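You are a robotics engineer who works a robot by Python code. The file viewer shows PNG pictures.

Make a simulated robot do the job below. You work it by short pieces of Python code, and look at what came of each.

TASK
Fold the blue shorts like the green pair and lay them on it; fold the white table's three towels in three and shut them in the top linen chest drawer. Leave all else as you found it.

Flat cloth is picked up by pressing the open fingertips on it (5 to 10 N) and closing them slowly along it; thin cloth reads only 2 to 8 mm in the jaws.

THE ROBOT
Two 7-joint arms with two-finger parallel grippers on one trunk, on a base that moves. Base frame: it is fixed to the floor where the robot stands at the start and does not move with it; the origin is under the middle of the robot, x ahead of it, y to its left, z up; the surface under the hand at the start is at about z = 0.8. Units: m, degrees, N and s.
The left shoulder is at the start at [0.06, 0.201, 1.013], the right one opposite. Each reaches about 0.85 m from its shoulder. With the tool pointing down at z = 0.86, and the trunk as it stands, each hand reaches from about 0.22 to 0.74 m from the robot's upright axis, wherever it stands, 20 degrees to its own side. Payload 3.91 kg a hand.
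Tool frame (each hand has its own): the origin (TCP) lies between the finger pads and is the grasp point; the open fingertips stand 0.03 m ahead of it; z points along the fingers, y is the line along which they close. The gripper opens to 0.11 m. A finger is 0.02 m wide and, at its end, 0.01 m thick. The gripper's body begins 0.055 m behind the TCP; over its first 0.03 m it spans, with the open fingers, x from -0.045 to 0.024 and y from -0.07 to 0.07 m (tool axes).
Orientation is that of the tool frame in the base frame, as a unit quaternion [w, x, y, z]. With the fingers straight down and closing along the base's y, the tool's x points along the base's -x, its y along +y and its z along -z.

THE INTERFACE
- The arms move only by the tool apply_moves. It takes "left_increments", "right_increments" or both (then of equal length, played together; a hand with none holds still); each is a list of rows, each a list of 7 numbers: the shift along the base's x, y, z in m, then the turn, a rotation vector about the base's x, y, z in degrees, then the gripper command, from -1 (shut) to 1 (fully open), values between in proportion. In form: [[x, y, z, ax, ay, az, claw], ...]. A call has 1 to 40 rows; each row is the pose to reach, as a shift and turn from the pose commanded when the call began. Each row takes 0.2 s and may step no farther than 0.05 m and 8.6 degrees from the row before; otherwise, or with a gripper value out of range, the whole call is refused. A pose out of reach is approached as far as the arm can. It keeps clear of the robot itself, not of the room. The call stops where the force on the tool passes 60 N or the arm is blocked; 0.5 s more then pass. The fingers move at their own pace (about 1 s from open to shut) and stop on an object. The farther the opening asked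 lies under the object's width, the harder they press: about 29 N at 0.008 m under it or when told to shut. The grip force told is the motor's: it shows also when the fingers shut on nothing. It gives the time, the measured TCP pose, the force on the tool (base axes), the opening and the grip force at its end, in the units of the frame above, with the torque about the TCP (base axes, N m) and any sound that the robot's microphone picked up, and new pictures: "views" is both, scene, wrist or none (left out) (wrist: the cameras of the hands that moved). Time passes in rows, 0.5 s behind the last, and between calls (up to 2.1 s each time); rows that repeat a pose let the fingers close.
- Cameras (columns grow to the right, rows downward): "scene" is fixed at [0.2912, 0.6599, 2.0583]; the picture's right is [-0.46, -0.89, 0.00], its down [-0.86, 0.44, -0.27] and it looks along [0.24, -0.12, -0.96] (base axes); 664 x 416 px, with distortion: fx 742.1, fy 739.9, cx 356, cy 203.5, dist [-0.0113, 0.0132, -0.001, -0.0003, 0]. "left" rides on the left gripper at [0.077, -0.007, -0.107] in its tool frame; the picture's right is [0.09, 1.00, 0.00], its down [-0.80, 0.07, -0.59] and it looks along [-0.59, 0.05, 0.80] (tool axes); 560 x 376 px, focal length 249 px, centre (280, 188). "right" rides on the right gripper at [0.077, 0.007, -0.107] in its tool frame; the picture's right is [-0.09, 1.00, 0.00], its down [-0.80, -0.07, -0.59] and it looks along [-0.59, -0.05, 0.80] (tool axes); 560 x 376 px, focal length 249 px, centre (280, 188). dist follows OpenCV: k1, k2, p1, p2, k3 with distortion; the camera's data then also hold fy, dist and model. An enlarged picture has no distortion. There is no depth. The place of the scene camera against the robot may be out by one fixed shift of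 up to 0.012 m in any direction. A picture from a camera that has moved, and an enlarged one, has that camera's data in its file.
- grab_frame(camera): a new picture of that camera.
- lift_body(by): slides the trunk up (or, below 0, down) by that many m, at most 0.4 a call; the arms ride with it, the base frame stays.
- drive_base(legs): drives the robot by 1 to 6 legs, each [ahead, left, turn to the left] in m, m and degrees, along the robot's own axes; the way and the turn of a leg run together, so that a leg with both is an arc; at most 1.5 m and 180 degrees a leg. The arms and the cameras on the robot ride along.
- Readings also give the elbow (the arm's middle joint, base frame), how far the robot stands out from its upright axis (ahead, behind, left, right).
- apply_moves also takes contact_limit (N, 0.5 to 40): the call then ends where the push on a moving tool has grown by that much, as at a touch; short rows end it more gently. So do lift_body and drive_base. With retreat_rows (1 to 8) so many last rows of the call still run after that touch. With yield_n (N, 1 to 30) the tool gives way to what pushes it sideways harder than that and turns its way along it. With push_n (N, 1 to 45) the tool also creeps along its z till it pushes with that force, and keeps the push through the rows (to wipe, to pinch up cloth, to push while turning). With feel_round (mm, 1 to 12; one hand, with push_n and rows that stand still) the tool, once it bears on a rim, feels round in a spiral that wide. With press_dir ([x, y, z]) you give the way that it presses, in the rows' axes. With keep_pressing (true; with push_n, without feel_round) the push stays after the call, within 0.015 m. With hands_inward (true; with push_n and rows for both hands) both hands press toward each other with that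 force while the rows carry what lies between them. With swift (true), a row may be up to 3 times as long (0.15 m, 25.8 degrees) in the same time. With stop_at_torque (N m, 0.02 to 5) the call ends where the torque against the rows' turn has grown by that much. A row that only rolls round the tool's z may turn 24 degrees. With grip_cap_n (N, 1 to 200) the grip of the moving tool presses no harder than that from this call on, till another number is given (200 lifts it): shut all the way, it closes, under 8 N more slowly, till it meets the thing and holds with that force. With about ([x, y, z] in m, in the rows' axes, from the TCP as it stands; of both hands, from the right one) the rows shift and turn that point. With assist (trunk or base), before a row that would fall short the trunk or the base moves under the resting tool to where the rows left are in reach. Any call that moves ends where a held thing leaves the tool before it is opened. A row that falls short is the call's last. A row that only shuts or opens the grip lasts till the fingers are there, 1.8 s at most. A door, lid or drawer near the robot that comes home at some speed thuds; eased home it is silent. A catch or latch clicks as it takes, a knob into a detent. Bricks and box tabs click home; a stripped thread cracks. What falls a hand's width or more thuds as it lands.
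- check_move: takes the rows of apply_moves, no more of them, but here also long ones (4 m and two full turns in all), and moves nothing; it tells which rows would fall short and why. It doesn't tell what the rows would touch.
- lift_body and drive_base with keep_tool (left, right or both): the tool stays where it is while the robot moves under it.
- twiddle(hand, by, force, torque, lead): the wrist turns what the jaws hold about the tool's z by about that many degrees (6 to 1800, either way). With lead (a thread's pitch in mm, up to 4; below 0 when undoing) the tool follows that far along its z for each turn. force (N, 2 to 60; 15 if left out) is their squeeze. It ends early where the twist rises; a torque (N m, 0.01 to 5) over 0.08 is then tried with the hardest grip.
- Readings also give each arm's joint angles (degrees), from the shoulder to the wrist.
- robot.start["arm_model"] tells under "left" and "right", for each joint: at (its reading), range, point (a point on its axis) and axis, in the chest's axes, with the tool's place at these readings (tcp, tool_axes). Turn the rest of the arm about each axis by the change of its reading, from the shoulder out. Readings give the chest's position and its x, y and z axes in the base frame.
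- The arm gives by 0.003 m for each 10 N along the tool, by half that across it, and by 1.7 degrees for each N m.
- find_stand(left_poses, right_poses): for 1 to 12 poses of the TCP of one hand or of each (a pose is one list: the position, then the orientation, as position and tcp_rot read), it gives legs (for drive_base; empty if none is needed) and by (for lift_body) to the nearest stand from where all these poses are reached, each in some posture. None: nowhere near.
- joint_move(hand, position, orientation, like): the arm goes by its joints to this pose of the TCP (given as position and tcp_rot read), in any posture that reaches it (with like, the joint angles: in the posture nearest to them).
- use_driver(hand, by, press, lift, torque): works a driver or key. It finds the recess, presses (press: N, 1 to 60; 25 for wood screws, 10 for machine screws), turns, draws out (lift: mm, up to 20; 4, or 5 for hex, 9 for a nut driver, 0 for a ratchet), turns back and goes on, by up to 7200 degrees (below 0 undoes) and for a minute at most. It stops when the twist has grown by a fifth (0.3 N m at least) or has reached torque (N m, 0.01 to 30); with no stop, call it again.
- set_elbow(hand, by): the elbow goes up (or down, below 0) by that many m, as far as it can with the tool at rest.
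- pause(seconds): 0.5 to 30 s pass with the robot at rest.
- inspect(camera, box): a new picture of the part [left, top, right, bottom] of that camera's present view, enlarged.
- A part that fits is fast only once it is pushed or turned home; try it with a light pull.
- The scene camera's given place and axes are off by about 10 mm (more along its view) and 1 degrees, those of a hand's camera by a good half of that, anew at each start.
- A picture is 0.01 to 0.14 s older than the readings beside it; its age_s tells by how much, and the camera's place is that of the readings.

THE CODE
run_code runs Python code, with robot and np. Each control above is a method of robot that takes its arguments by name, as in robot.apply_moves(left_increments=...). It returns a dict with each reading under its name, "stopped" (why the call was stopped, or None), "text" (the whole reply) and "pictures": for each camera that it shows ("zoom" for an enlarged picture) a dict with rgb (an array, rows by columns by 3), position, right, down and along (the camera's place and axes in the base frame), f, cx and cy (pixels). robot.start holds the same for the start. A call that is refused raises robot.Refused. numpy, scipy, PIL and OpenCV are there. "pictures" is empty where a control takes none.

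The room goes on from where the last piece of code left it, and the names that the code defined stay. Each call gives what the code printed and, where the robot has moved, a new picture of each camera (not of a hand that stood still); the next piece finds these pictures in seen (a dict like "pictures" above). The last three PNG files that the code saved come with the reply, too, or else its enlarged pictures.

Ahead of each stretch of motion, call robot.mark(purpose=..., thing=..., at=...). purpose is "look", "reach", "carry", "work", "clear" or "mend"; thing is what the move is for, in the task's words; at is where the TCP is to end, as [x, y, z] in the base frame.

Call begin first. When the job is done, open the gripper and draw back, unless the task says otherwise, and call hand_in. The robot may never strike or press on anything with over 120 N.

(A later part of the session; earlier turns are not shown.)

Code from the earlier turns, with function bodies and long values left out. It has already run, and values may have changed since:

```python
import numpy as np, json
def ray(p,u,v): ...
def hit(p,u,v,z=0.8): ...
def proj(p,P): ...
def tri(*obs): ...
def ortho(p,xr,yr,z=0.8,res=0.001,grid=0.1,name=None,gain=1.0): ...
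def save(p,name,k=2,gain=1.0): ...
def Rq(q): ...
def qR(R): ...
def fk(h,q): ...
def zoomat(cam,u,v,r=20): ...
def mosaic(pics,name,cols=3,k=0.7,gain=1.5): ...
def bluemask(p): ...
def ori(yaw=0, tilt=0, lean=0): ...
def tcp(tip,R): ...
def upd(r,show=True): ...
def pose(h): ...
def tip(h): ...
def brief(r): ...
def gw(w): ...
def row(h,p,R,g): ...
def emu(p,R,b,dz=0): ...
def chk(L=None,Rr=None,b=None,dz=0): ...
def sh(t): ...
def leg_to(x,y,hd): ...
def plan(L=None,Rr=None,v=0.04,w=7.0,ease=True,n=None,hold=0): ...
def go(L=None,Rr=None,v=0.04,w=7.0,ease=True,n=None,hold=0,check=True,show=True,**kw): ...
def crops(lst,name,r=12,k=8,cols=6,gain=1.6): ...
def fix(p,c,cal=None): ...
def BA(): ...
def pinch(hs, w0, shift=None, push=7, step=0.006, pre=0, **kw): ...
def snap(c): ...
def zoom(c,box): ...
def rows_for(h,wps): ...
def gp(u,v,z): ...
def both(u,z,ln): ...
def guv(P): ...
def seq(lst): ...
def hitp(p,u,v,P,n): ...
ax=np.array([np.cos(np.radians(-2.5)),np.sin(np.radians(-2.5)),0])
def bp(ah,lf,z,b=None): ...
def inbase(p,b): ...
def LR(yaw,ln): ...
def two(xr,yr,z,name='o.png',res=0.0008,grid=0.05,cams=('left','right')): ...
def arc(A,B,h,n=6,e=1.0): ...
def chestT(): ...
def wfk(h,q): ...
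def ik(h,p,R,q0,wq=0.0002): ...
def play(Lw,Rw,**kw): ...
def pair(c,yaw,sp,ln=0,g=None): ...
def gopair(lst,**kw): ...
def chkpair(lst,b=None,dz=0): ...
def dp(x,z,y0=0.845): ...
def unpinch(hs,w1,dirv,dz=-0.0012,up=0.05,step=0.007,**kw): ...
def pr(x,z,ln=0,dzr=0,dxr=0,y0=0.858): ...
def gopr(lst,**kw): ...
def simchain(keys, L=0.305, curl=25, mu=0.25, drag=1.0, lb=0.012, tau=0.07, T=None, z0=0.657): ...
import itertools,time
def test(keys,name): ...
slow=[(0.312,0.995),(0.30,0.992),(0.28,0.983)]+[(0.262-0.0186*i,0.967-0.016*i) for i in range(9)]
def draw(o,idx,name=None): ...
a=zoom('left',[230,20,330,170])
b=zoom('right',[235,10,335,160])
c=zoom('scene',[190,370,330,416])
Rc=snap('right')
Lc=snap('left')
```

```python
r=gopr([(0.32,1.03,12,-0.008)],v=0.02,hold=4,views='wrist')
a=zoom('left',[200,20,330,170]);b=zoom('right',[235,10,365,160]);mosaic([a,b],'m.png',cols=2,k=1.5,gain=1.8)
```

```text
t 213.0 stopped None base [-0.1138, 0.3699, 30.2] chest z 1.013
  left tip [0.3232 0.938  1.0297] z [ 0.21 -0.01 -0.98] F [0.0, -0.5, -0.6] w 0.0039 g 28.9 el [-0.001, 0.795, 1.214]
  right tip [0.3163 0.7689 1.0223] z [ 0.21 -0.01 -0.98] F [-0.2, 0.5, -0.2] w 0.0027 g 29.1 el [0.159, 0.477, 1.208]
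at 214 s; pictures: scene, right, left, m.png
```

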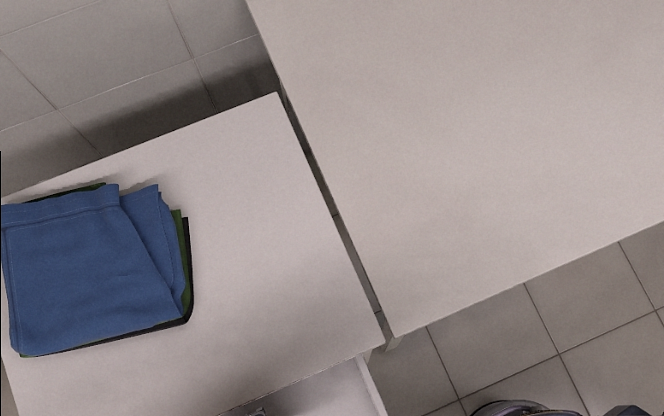

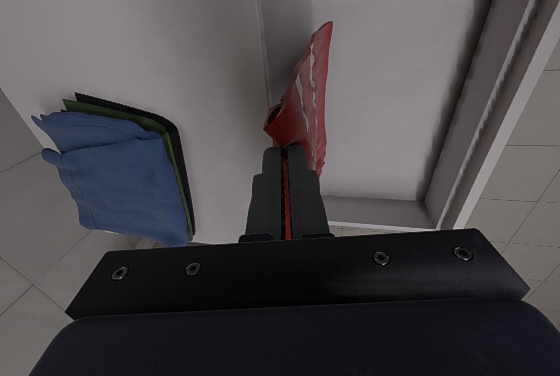

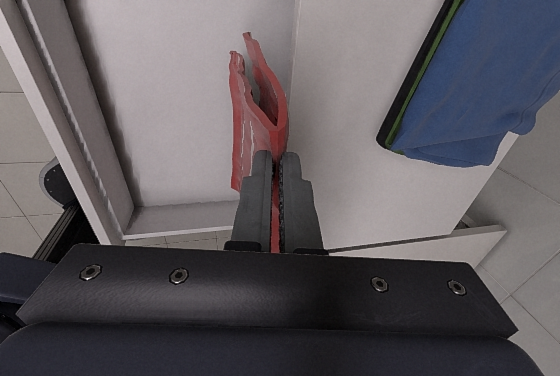

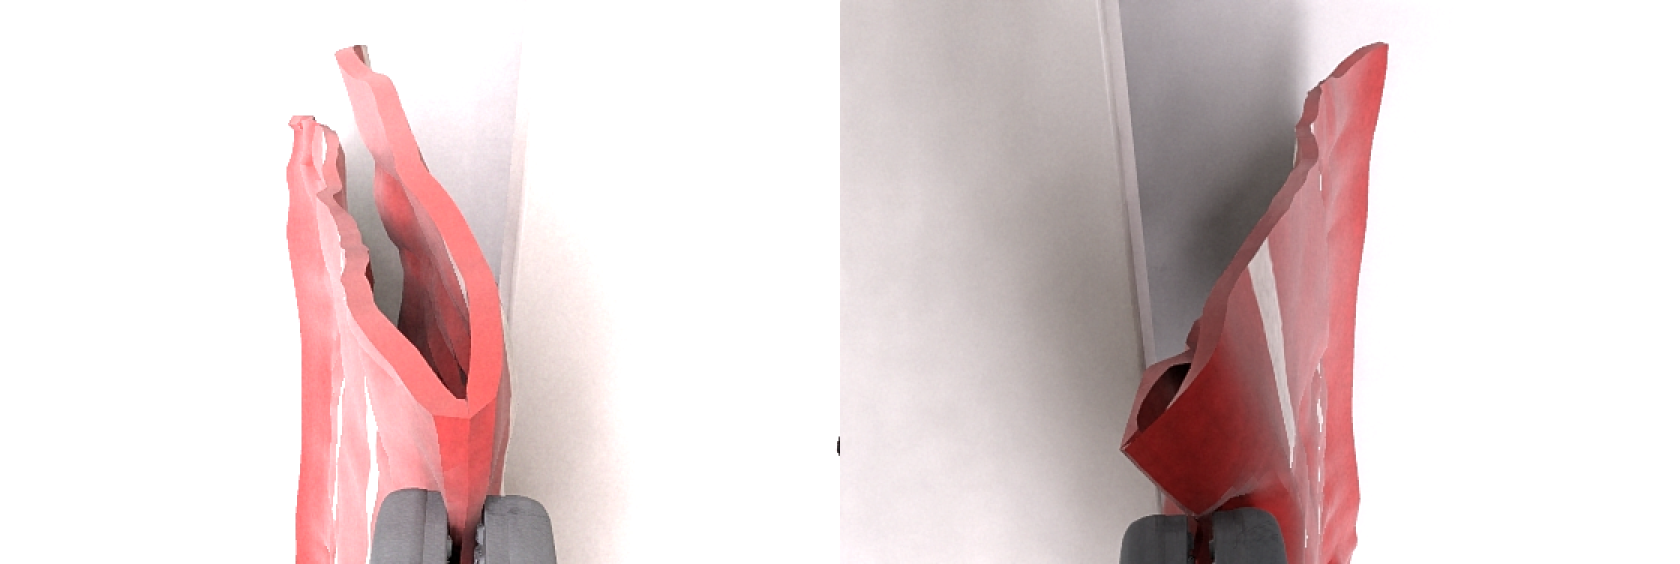

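```python
Rc=snap('right');Lc=snap('left')
a=zoom('left',[205,130,275,210]);b=zoom('right',[290,120,360,200]);mosaic([a,b],'m.png',cols=2,k=1.2,gain=1.8)
print('R corner',tri((Rc,331.5,21.5),(Lc,231.5,187)))
print('L corner',tri((Lc,232,52),(Rc,320,176)))
for zz in(0.70,0.74): print(zz,[hit(Rc,u,v,zz).round(3) for u,v in[(331.5,21.5),(312,35),(326,100)]],[hit(Lc,u,v,zz).round(3) for u,v in[(232,52),(232,120)]])
```

```text
R corner (array([0.29827724, 0.71611294, 0.75049618]), [array([ 0.8, -0.1]), array([ 0.6, -0. ])])
L corner (array([0.31885144, 0.95718236, 0.76155614]), [array([2.8, 0.2]), array([2., 0.])])
0.7 [array([0.301, 0.719, 0.7  ]), array([0.331, 0.733, 0.7  ]), array([0.312, 0.835, 0.7  ])] [array([0.318, 0.948, 0.7  ]), array([0.31 , 0.835, 0.7  ])]
0.74 [array([0.3  , 0.717, 0.74 ]), array([0.327, 0.73 , 0.74 ]), array([0.31 , 0.823, 0.74 ])] [array([0.316, 0.954, 0.74 ]), array([0.309, 0.851, 0.74 ])]
at 215 s; pictures: m.png
```

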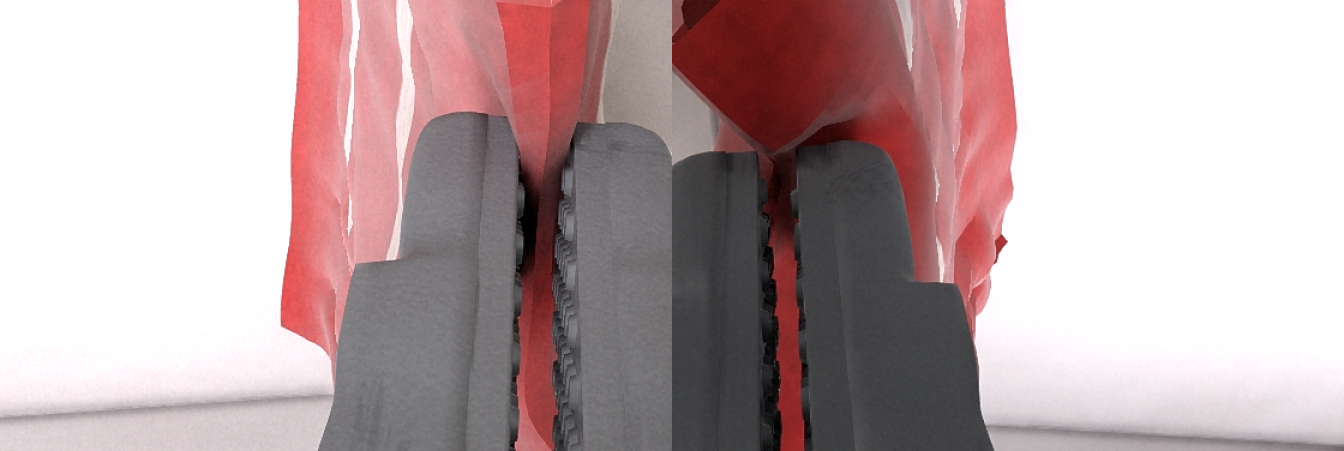

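```python
a=zoom('left',[215,38,265,78]);save(a,'a.png',1.8,1.5)
b=zoom('right',[295,12,345,52]);save(b,'b.png',1.8,2.2)
c=zoom('right',[295,100,345,190]);save(c,'c.png',1.8,2.2)
```

```text
at 215 s; pictures: a.png, b.png, c.png
```

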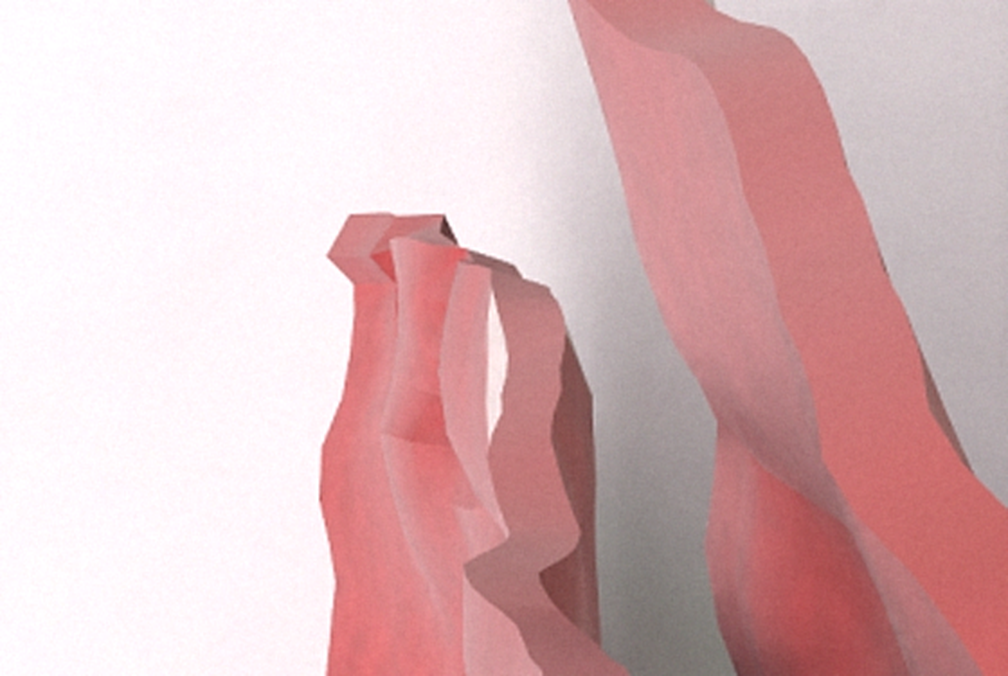

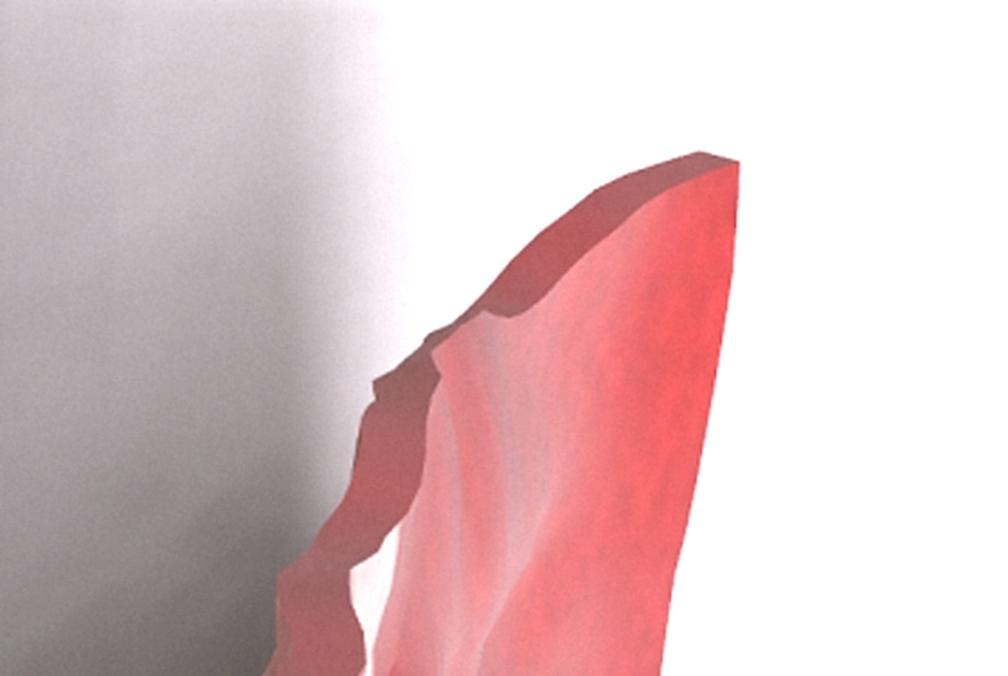

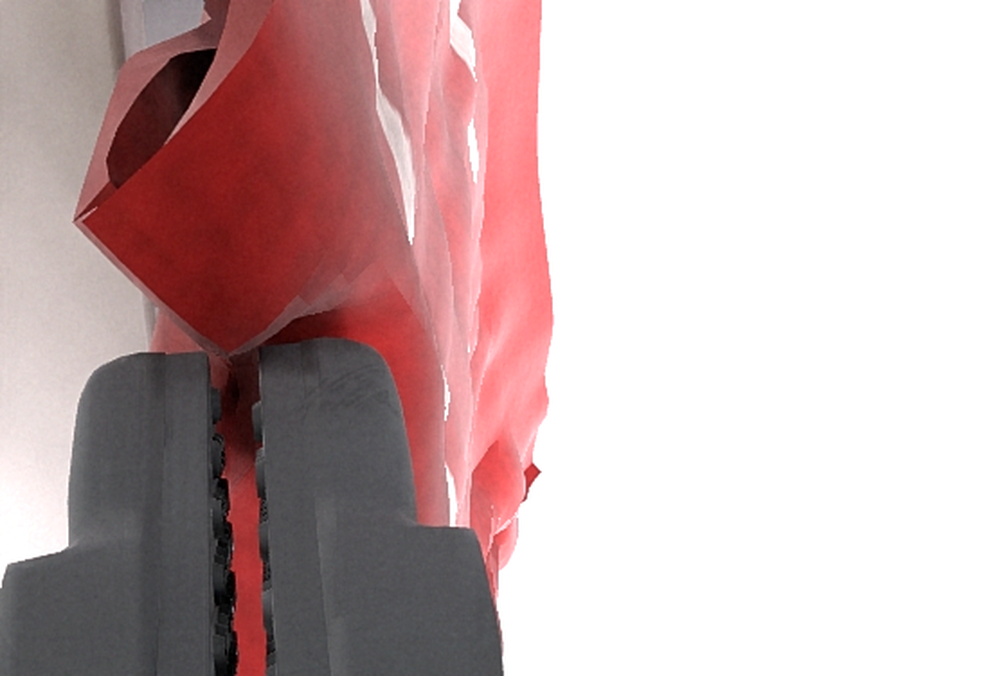

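```python
import inspect as _i
src='''
def simchain(keys,L=0.305,curl=25,mu=0.25,drag=1.0,lb=0.012,tau=0.07,T=None,z0=0.657):
    curl,mu,drag,lb,tau,L=np.broadcast_arrays(*[np.atleast_1d(np.array(a,float)) for a in(curl,mu,drag,lb,tau,L)]);B=len(curl)
    N=30;ds=(L/N)[:,None];keys=np.array(keys,float);dt=2.5e-4;T=T or 0.2*len(keys)+0.6
    th0=np.zeros((B,N-1))
    for j in(2,3,4,5): th0[:,-j]=-np.radians(curl)/4
    P=np.zeros((B,N+1,2));P[:,:,0]=keys[0,0];P[:,:,1]=keys[0,1]-ds*np.arange(N+1);V=np.zeros_like(P)
    h1=np.tile(keys[0],(B,1));h2=h1.copy();ks=9.81*L[:,None]/ds**2/0.012;kb=9.81*lb[:,None]**3/ds**2;tt=np.arange(len(keys))*0.2;out=[]
    for i in range(-2400,int(T/dt)):
        t=i*dt;aim=np.array([np.interp(t,tt,keys[:,0]),np.interp(t,tt,keys[:,1])])
        h1+=(aim-h1)*dt/tau[:,None];h2+=(h1-h2)*dt/tau[:,None];P[:,0]=h2
        E=np.diff(P,axis=1);l=np.linalg.norm(E,axis=2);e=E/l[...,None];n=np.stack([-e[...,1],e[...,0]],-1);dV=np.diff(V,axis=1)
        f=(ks*(l-ds)+600*(dV*e).sum(-1))[...,None]*e
        ang=np.arctan2(e[:,:-1,0]*e[:,1:,1]-e[:,:-1,1]*e[:,1:,0],(e[:,:-1]*e[:,1:]).sum(-1));om=(dV*n).sum(-1)/l
        M=kb*((ang-th0)+0.01*np.diff(om,axis=1));Ms=np.zeros((B,N));Ms[:,:-1]-=M;Ms[:,1:]+=M
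        f+=(Ms/l)[...,None]*n
        A=np.zeros_like(P);A[:,:-1]+=f;A[:,1:]-=f;A[...,1]-=9.81;A-=(drag[:,None,None] if i>=0 else 12)*V
        V+=A*dt;V[:,0]=(h1-h2)/tau[:,None]
        pen=(P[...,1]+V[...,1]*dt<z0);dv=np.where(pen,(z0-P[...,1])/dt-V[...,1],0);V[...,1]+=dv
        V[...,0]-=np.sign(V[...,0])*np.minimum(np.abs(V[...,0]),mu[:,None]*np.maximum(dv,0));P[:,1:]+=V[:,1:]*dt
        if i>=0 and i%200==0:out.append(P.copy())
    return np.array(out)
'''
exec(src)
par=np.array(list(itertools.product([60,100,130],[0.2,0.35],[1,3],[0.015,0.02],[0.08],[0.295])))
def test(keys,name):
    o=simchain(keys,curl=par[:,0],mu=par[:,1],drag=par[:,2],lb=par[:,3],tau=par[:,4],L=par[:,5])
    tuck=o[-1,:,:,0].max(1)-o[-1,:,-1,0];print(name,''.join(str(min(9,int(round(t*100)))) for t in tuck),'hem',o[-1,:,:,0].max(1).min().round(2),o[-1,:,:,0].max(1).max().round(2),'max x',o[...,0].max().round(3));return o
o=test(slow,'slow');print('hang offset',((o[0,:,:,0].max(1)-o[0,:,-1,0])*100).round(1))
tail=[(0.15,0.87),(0.13,0.848),(0.118,0.835)]
C={'B':[(0.32,0.985),(0.25,0.97),(0.195,0.915)]+tail,
'C':[(0.33,0.985),(0.24,0.975),(0.18,0.91)]+tail,
'G':[(0.33,1.03),(0.24,0.99),(0.17,0.89)]+tail,
'H':[(0.33,1.0),(0.22,0.975),(0.16,0.885)]+tail,
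'I':[(0.33,0.975),(0.21,0.955),(0.16,0.885)]+tail,
'F':[(0.20,0.985),(0.26,0.985),(0.31,0.985),(0.25,0.96),(0.20,0.905)]+tail,
'J':[(0.17,0.985),(0.24,0.985),(0.31,0.985),(0.24,0.96),(0.18,0.895)]+tail,
'K':[(0.17,0.985),(0.24,0.985),(0.31,0.985),(0.22,0.95),(0.17,0.885)]+tail,
'L':[(0.32,1.03),(0.26,1.01),(0.20,0.99),(0.255,0.985),(0.31,0.985),(0.24,0.96),(0.18,0.895)]+tail,
'M':[(0.32,1.03),(0.28,1.015),(0.24,1.0),(0.275,0.99),(0.31,0.985),(0.24,0.955),(0.185,0.895)]+tail}
OO={k:test(v,k) for k,v in C.items()}
```

```text
slow 222200002222222222222222 hem 0.22 0.25 max x 0.317
hang offset [0.4 0.8 0.4 0.8 0.4 0.8 0.4 0.8 0.7 1.3 0.7 1.3 0.7 1.3 0.7 1.3 0.9 1.6
 0.9 1.6 0.9 1.6 0.9 1.6]
B 000000000000000003020000 hem 0.2 0.26 max x 0.325
C 000000000000000003020000 hem 0.19 0.25 max x 0.335
G 000000000000000000000000 hem 0.18 0.24 max x 0.336
H 000000000000000000000000 hem 0.17 0.23 max x 0.335
I 000000000000000000000000 hem 0.17 0.23 max x 0.335
F 000000000000000000000000 hem 0.18 0.26 max x 0.373
J 000000000000000000000000 hem 0.15 0.25 max x 0.387
K 000000000000000000000000 hem 0.15 0.24 max x 0.384
L 000000000000000000000000 hem 0.12 0.25 max x 0.406
M 000000000000000000000000 hem 0.17 0.26 max x 0.372
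at 215 s; pictures: none, as the robot has not moved
```

```python
par=np.array(list(itertools.product([100,140],[0.2,0.35],[1,3],[0.015,0.02],[0.06,0.1],[0.285,0.305])))
C={'G1':[(0.36,1.03),(0.27,0.99),(0.205,0.89),(0.185,0.87),(0.17,0.86)],
'G2':[(0.36,1.02),(0.275,0.98),(0.215,0.885),(0.195,0.865),(0.18,0.855)],
'G3':[(0.36,1.01),(0.27,0.975),(0.21,0.885),(0.19,0.865),(0.175,0.855)],
'G4':[(0.36,1.0),(0.265,0.97),(0.21,0.885),(0.19,0.865),(0.175,0.855)],
'G5':[(0.36,1.02),(0.26,0.985),(0.20,0.88),(0.18,0.86),(0.17,0.85)],
'G6':[(0.32,1.03),(0.36,1.02),(0.27,0.975),(0.21,0.885),(0.19,0.865),(0.175,0.855)]}
OO={k:test(v,k) for k,v in C.items()}
for k,o in OO.items(): print(k,'min x',o[...,0].min().round(3),'median hem',np.median(o[-1,:,-1,0]).round(3))
```

```text
G1 0000003000000000000000000000000000003033000020220000003000000020 hem 0.2 0.3 max x 0.366
G2 0000000000000000000000000000000000000033000020220000002000000020 hem 0.22 0.31 max x 0.366
G3 0000000000000000000000000000000000000033000000220000002000000020 hem 0.22 0.31 max x 0.366
G4 0000000000000000000000000000000000000030000000220000002000000020 hem 0.22 0.31 max x 0.366
G5 0000000000000000000000000000000000000030000000220000002000000000 hem 0.21 0.3 max x 0.366
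G6 0000000000000000000000000000000000000030000000200000000000000000 hem 0.22 0.31 max x 0.381
G1 min x 0.12 median hem 0.249
G2 min x 0.138 median hem 0.27
G3 min x 0.131 median hem 0.267
G4 min x 0.131 median hem 0.268
G5 min x 0.117 median hem 0.26
G6 min x 0.128 median hem 0.27
at 215 s; pictures: none, as the robot has not moved
```

```python
robot.mark(purpose='mend',thing='red towel',at=[0.178,0.945,0.885])
W=[pr(*x) for x in[(0.355,1.02,18,-0.008),(0.26,0.975,12,-0.008),(0.205,0.885,6,-0.008),(0.187,0.865,3,-0.007),(0.175,0.855,0,-0.006),(0.175,0.855,0,-0.006)]]
kw=dict(left_increments=rows_for('left',[(w[0][0],w[0][1],-1) for w in W]),right_increments=rows_for('right',[(w[1][0],w[1][1],-1) for w in W]))
t=robot.check_move(**kw)['text'];print(t)
if 'every row is in reach' in t:
    r=upd(robot.apply_moves(**kw,swift=True,views='wrist'))
    two((0.03,0.4),(0.66,1.03),0.659,res=0.0005)
```

```text
every row is in reach
t 216.9 stopped None base [-0.1139, 0.3699, 30.2] chest z 1.012
  left tip [0.1782 0.9453 0.8552] z [ 0.  0. -1.] F [-0.3, -0.6, 0.0] w 0.0039 g 29.6 el [-0.08, 0.824, 1.227]
  right tip [0.1716 0.7747 0.8484] z [ 0.  0. -1.] F [-0.1, 0.0, -0.4] w 0.0023 g 28.9 el [0.14, 0.486, 1.207]
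at 218 s; pictures: scene, right, left, o.png
```

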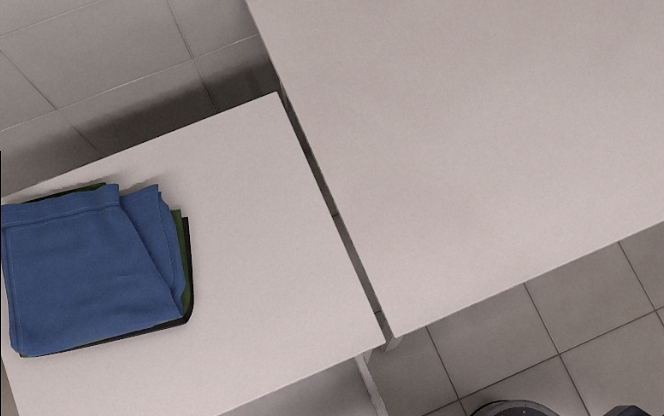

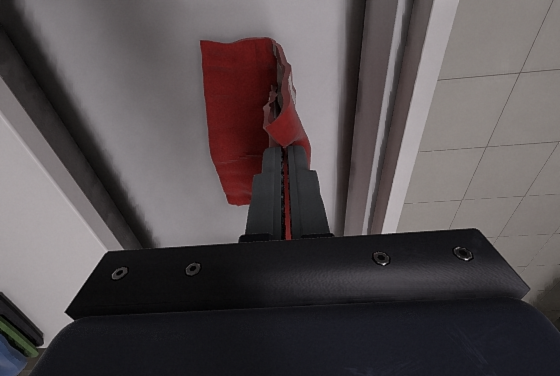

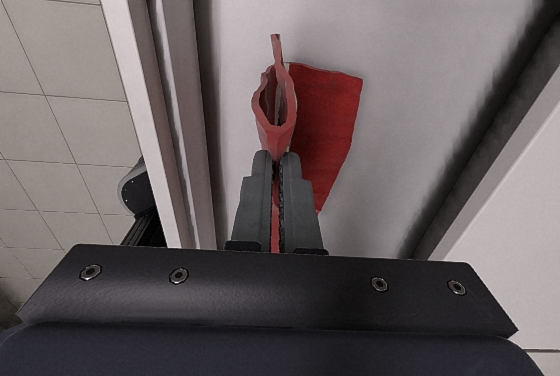

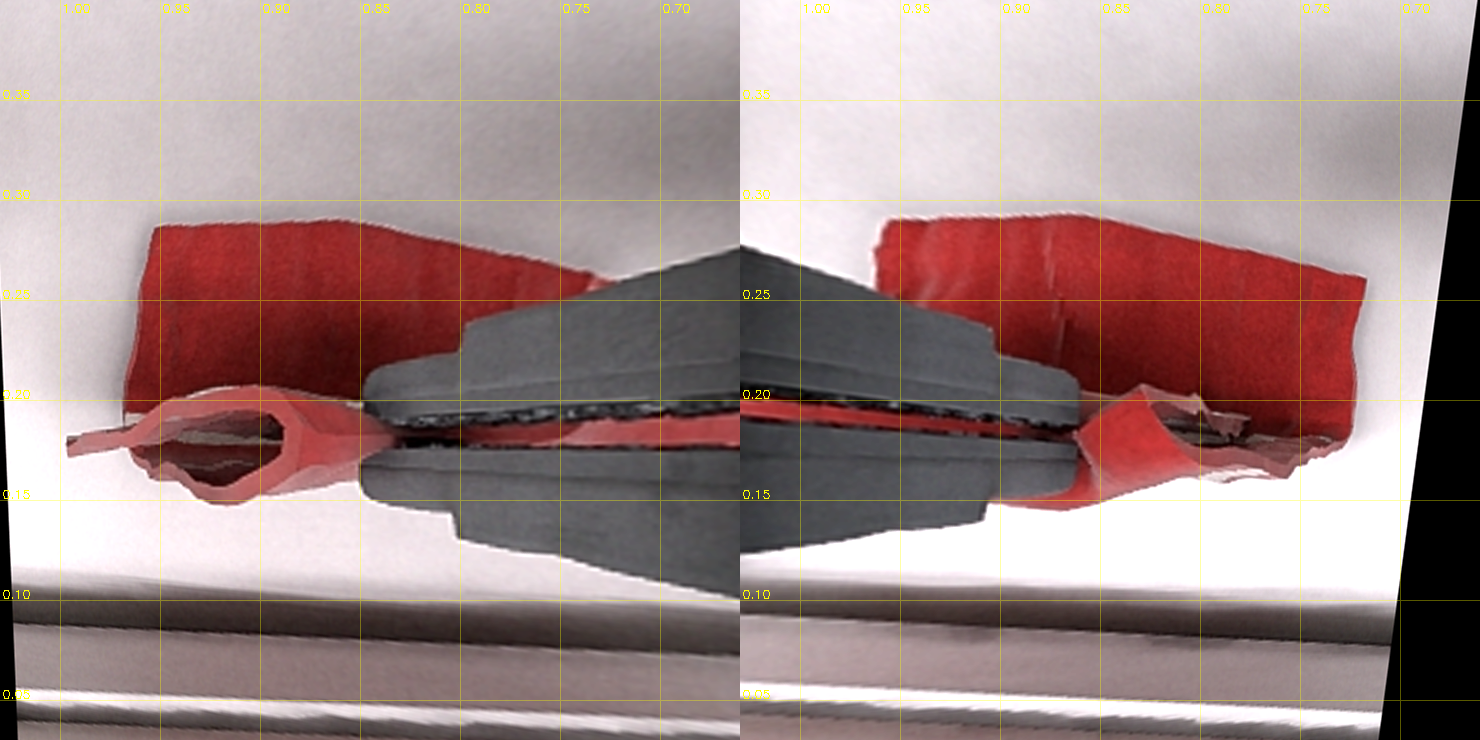

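```python
robot.mark(purpose='work',thing='red towel',at=[0.145,0.947,0.875])
r=gopr([(0.14,0.845,-14,-0.002)],v=0.015,views='wrist')
Rc=snap('right');Lc=snap('left')
a=zoom('left',[240,10,420,230]);b=zoom('right',[140,10,320,230]);save(a,'a.png',2,1.5);save(b,'b.png',2,2.1)
```

```text
t 220.1 stopped None base [-0.1139, 0.3699, 30.2] chest z 1.012
  left tip [0.1435 0.9472 0.8454] z [-0.25  0.01 -0.97] F [-0.5, -0.2, -0.2] w 0.0039 g 28.9 el [-0.052, 0.823, 1.215]
  right tip [0.1366 0.7774 0.8429] z [-0.24  0.01 -0.97] F [0.1, -0.5, -0.4] w 0.0023 g 29.3 el [0.17, 0.484, 1.1909]
at 221 s; pictures: scene, right, left, a.png, b.png
```

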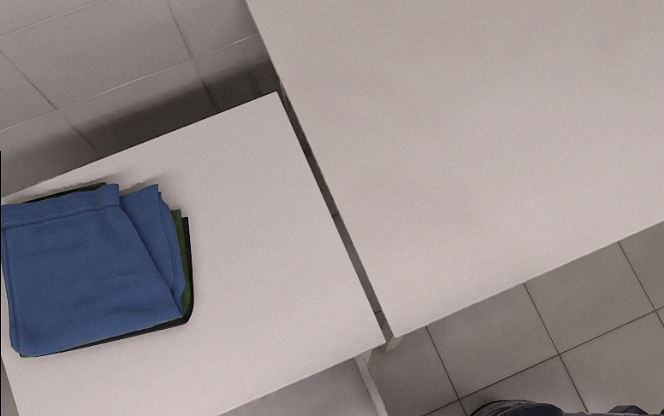

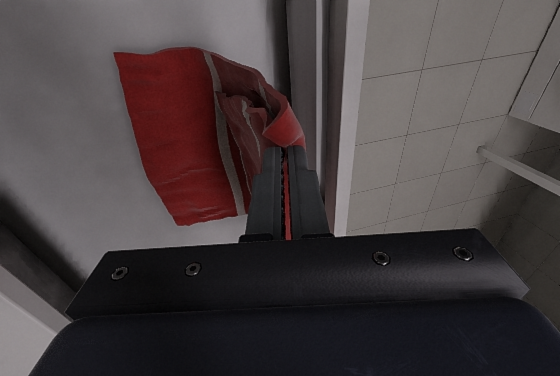

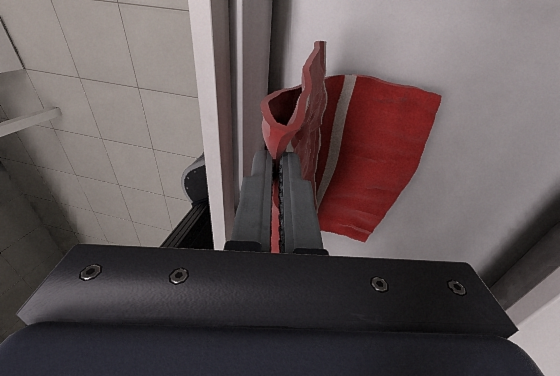

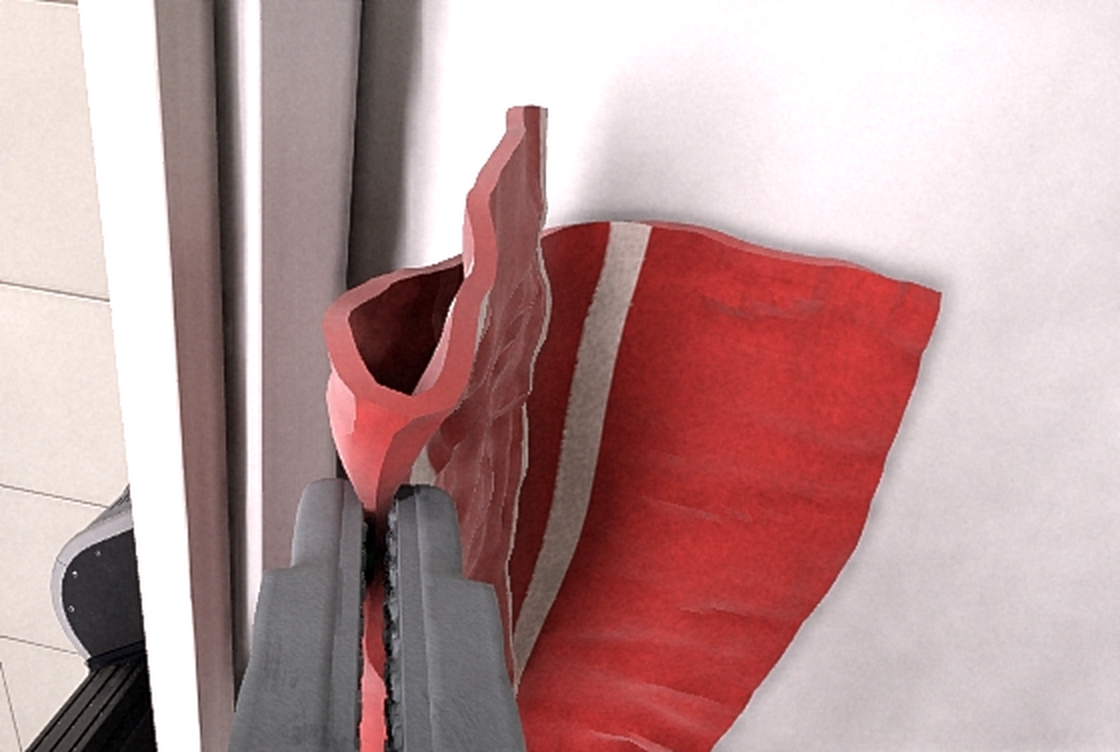

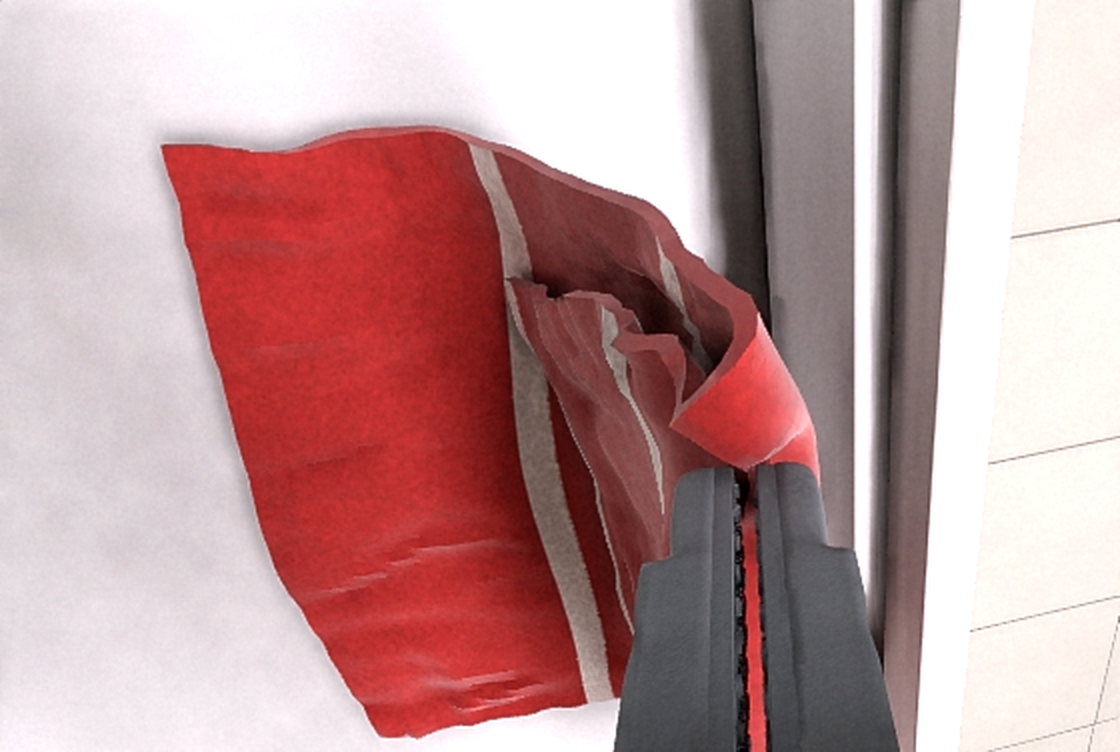

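```python
for zz in(0.665,0.68,0.695):
    print(zz,'flap L',hit(a,273,54,zz).round(3),'flap R',hit(b,254,140,zz).round(3),'mid L cam',hit(a,262,215,zz).round(3),'mid R cam',hit(b,298,245,zz).round(3))
print('hem',hit(a,470,146,0.659).round(3),hit(b,81,73,0.659).round(3),'stripe3',hit(a,315,112,0.66).round(3),hit(b,241,73,0.665).round(3))
# side edge points of the flap on planes x=const
for xx in(0.15,0.16):
    print(xx,'stripe1 R',hitp(b,304,155,np.array([xx,0,0]),ax).round(3),'hem R',hitp(b,254,140,np.array([xx,0,0]),ax).round(3),'hem L',hitp(a,273,54,np.array([xx,0.98,0]),ax).round(3))
```

```text
0.665 flap L [0.151 0.996 0.665] flap R [0.174 0.772 0.665] mid L cam [0.158 0.89  0.665] mid R cam [0.163 0.857 0.665]
0.68 flap L [0.152 0.998 0.68 ] flap R [0.173 0.769 0.68 ] mid L cam [0.159 0.896 0.68 ] mid R cam [0.163 0.85  0.68 ]
0.695 flap L [0.153 0.999 0.695] flap R [0.173 0.765 0.695] mid L cam [0.16  0.903 0.695] mid R cam [0.163 0.842 0.695]
hem [0.283 0.953 0.659] [0.261 0.718 0.659] stripe3 [0.183 0.965 0.66 ] [0.17  0.732 0.665]
0.15 stripe1 R [0.178 0.638 1.18 ] hem R [0.189 0.886 0.189] hem L [0.151 0.997 0.668]
0.16 stripe1 R [0.186 0.602 1.302] hem R [ 0.204  1.001 -0.288] hem L [0.161 1.009 0.805]
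at 221 s; pictures: none, as the robot has not moved
```

```python
robot.mark(purpose='work',thing='red towel',at=[0.147,0.937,0.851])
l0,r0=LR(-6.5,-14)
r=go([((0.140,0.936,0.822),l0)],[((0.121,0.769,0.840),r0)],v=0.012,views='wrist')
a=zoom('left',[240,10,420,230]);b=zoom('right',[140,10,320,230]);mosaic([a,b],'m.png',cols=2,k=1.5,gain=1.8)
two((0.05,0.35),(0.66,1.03),0.668,res=0.0005)
```

```text
t 222.4 stopped None base [-0.1138, 0.3699, 30.2] chest z 1.012
  left tip [0.1398 0.9355 0.8212] z [-0.23  0.02 -0.97] F [-0.3, -0.1, 0.0] w 0.0039 g 29.4 el [-0.053, 0.825, 1.213]
  right tip [0.1206 0.769  0.8401] z [-0.24  0.02 -0.97] F [0.1, -0.5, -0.5] w 0.0023 g 28.8 el [0.162, 0.479, 1.203]
at 223 s; pictures: scene, right, left, m.png, o.png
```

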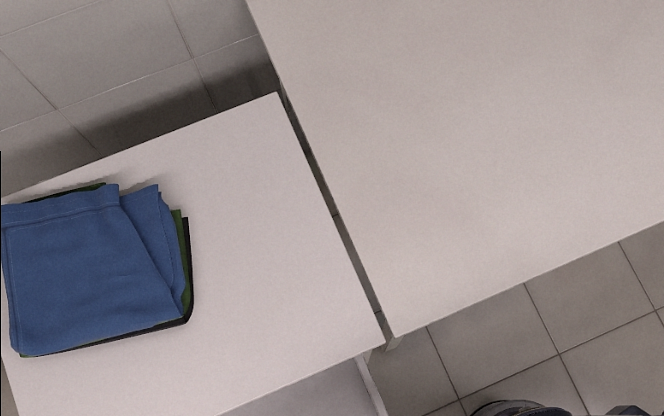

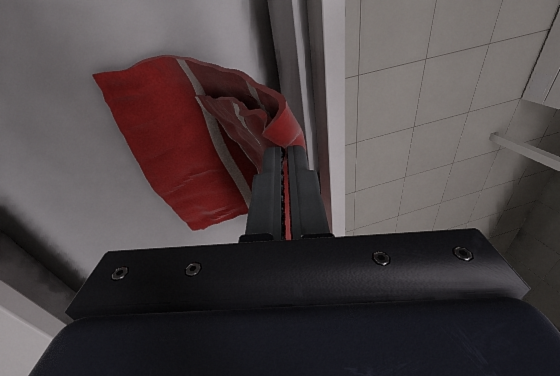

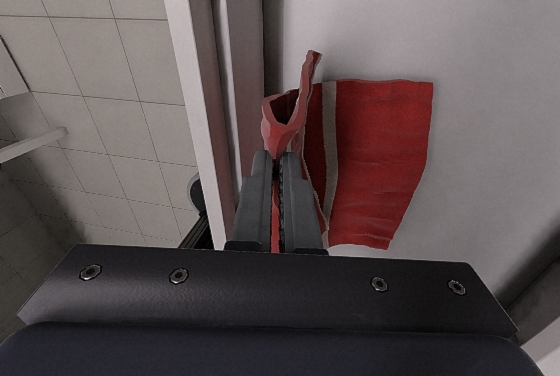

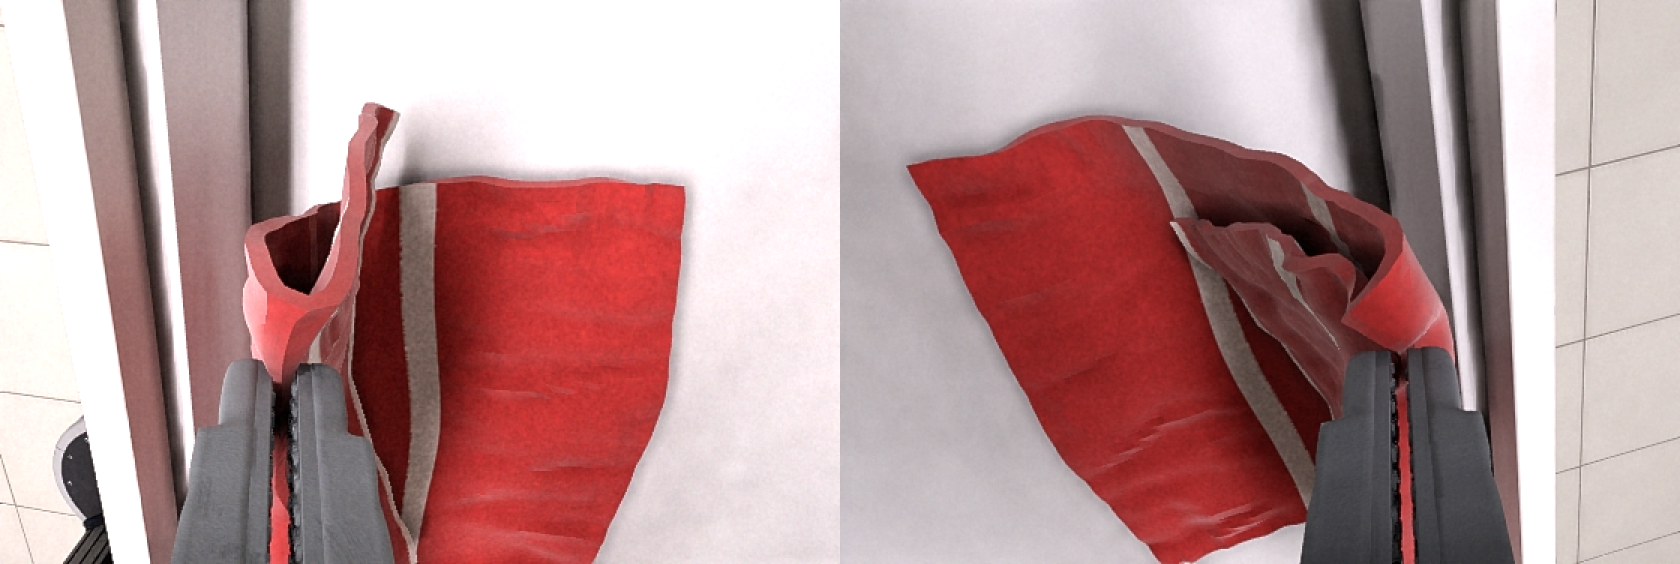

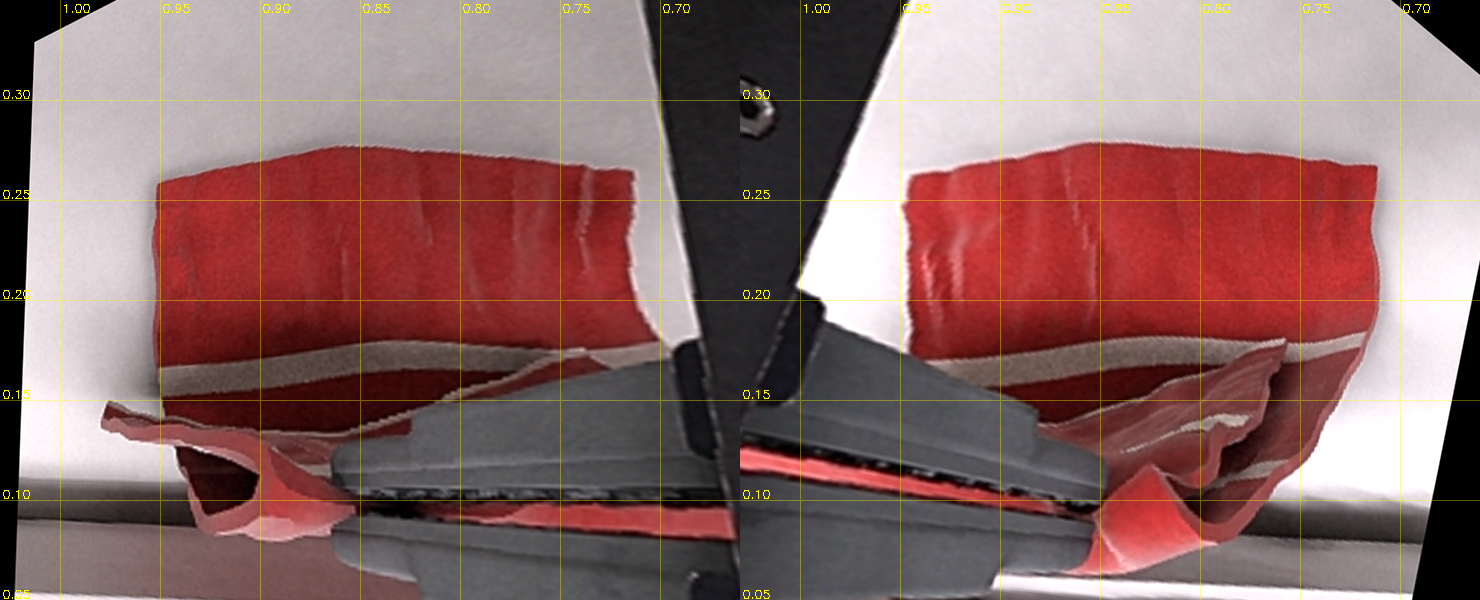

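```python
Lp=[(0.152,0.926,0.812,-13),(0.19,0.921,0.778,-12),(0.232,0.921,0.738,-11),(0.261,0.921,0.70,-10),(0.272,0.921,0.675,-10)]
Rp=[(0.143,0.757,0.826,-13),(0.178,0.752,0.785,-12),(0.215,0.752,0.742,-11),(0.24,0.752,0.705,-10),(0.25,0.752,0.678,-10)]
robot.mark(purpose='work',thing='red towel',at=[0.277,0.921,0.705])
r=go([(p[:3],LR(-3,p[3])[0]) for p in Lp],[(p[:3],LR(-3,p[3])[1]) for p in Rp],v=0.018,views='wrist')
a=zoom('left',[90,40,460,260]);b=zoom('right',[100,40,480,260]);mosaic([a,b],'m.png',cols=2,k=1.4,gain=1.8)
```

```text
t 226.8 stopped None base [-0.1138, 0.3699, 30.2] chest z 1.012
  left tip [0.2722 0.9208 0.6756] z [-0.18  0.01 -0.98] F [-0.5, -0.2, 1.3] w 0.0039 g 29.4 el [0.061, 0.823, 1.07]
  right tip [0.2505 0.7526 0.6788] z [-0.18  0.02 -0.98] F [0.1, -0.7, 0.0] w 0.0023 g 29.0 el [0.225, 0.5, 1.092]
at 227 s; pictures: scene, right, left, m.png
```

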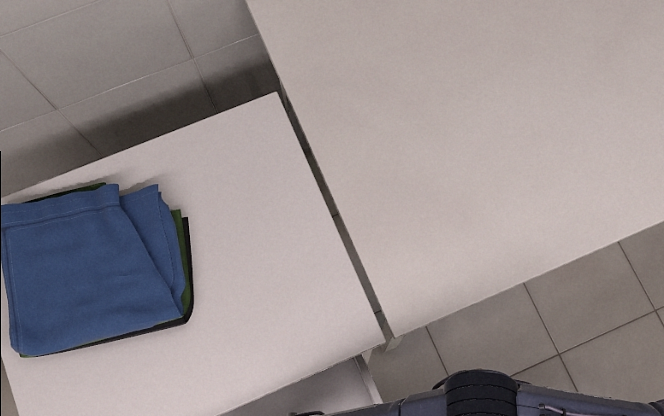

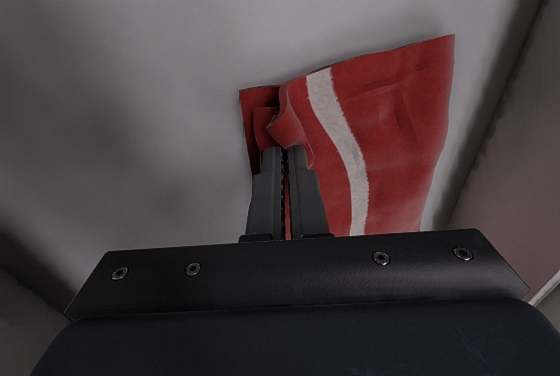

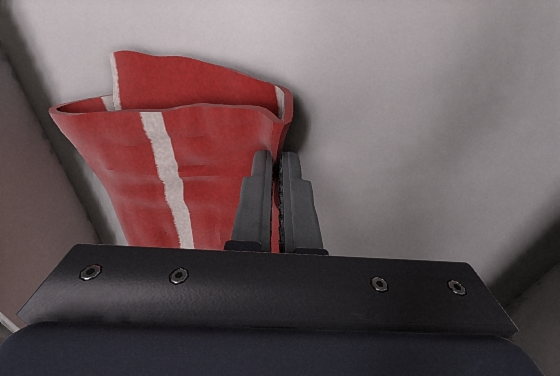

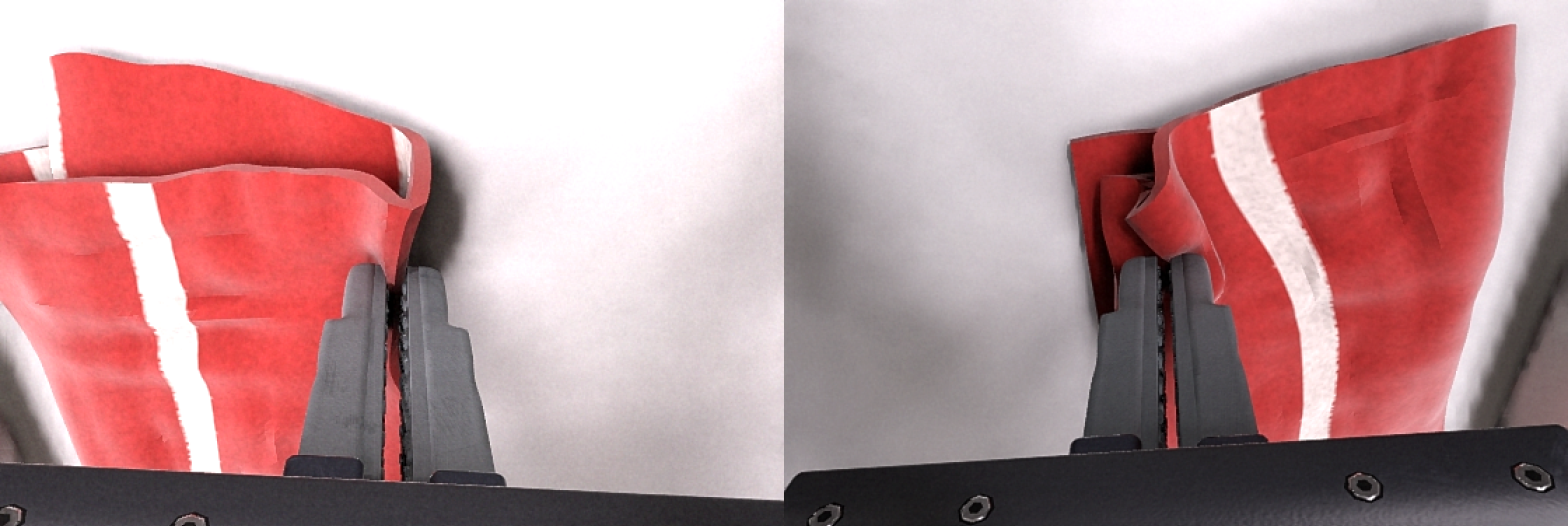

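```python
robot.mark(purpose='clear',thing='red towel',at=[0.25,0.92,0.79])
tl=tip('left');tr=tip('right')
st=[(0,0.001,-10,0.018),(0,0.001,-10,0.018),(0,0.001,-10,0.018),(0.004,0.008,-9,0.018),(0.006,0.022,-6,0.02),(0.0,0.045,-3,0.03),(-0.015,0.07,0,0.04),(-0.025,0.085,0,0.04)]
r=play([(tl+[d,0,z],LR(-3,ln)[0],gw(w)) for d,z,ln,w in st],[(tr+[d,0,z],LR(-3,ln)[1],gw(w)) for d,z,ln,w in st],views='wrist')
two((0.05,0.35),(0.66,1.03),0.665,res=0.0005)
a=zoom('left',[110,30,370,200]);b=zoom('right',[190,10,450,180]);mosaic([a,b],'m.png',cols=2,k=1.4,gain=1.8)
```

```text
t 229.0 stopped None base [-0.1138, 0.3699, 30.2] chest z 1.012
  left tip [0.2474 0.9207 0.7602] z [-0.  0. -1.] F [-0.5, 0.1, -0.2] w 0.0394 g 0.1 el [-0.0071, 0.837, 1.161]
  right tip [0.2249 0.7528 0.7633] z [ 0. -0. -1.] F [-0.3, -0.3, -0.1] w 0.0406 g 0.1 el [0.173, 0.495, 1.172]
at 229 s; pictures: scene, right, left, o.png, m.png
```

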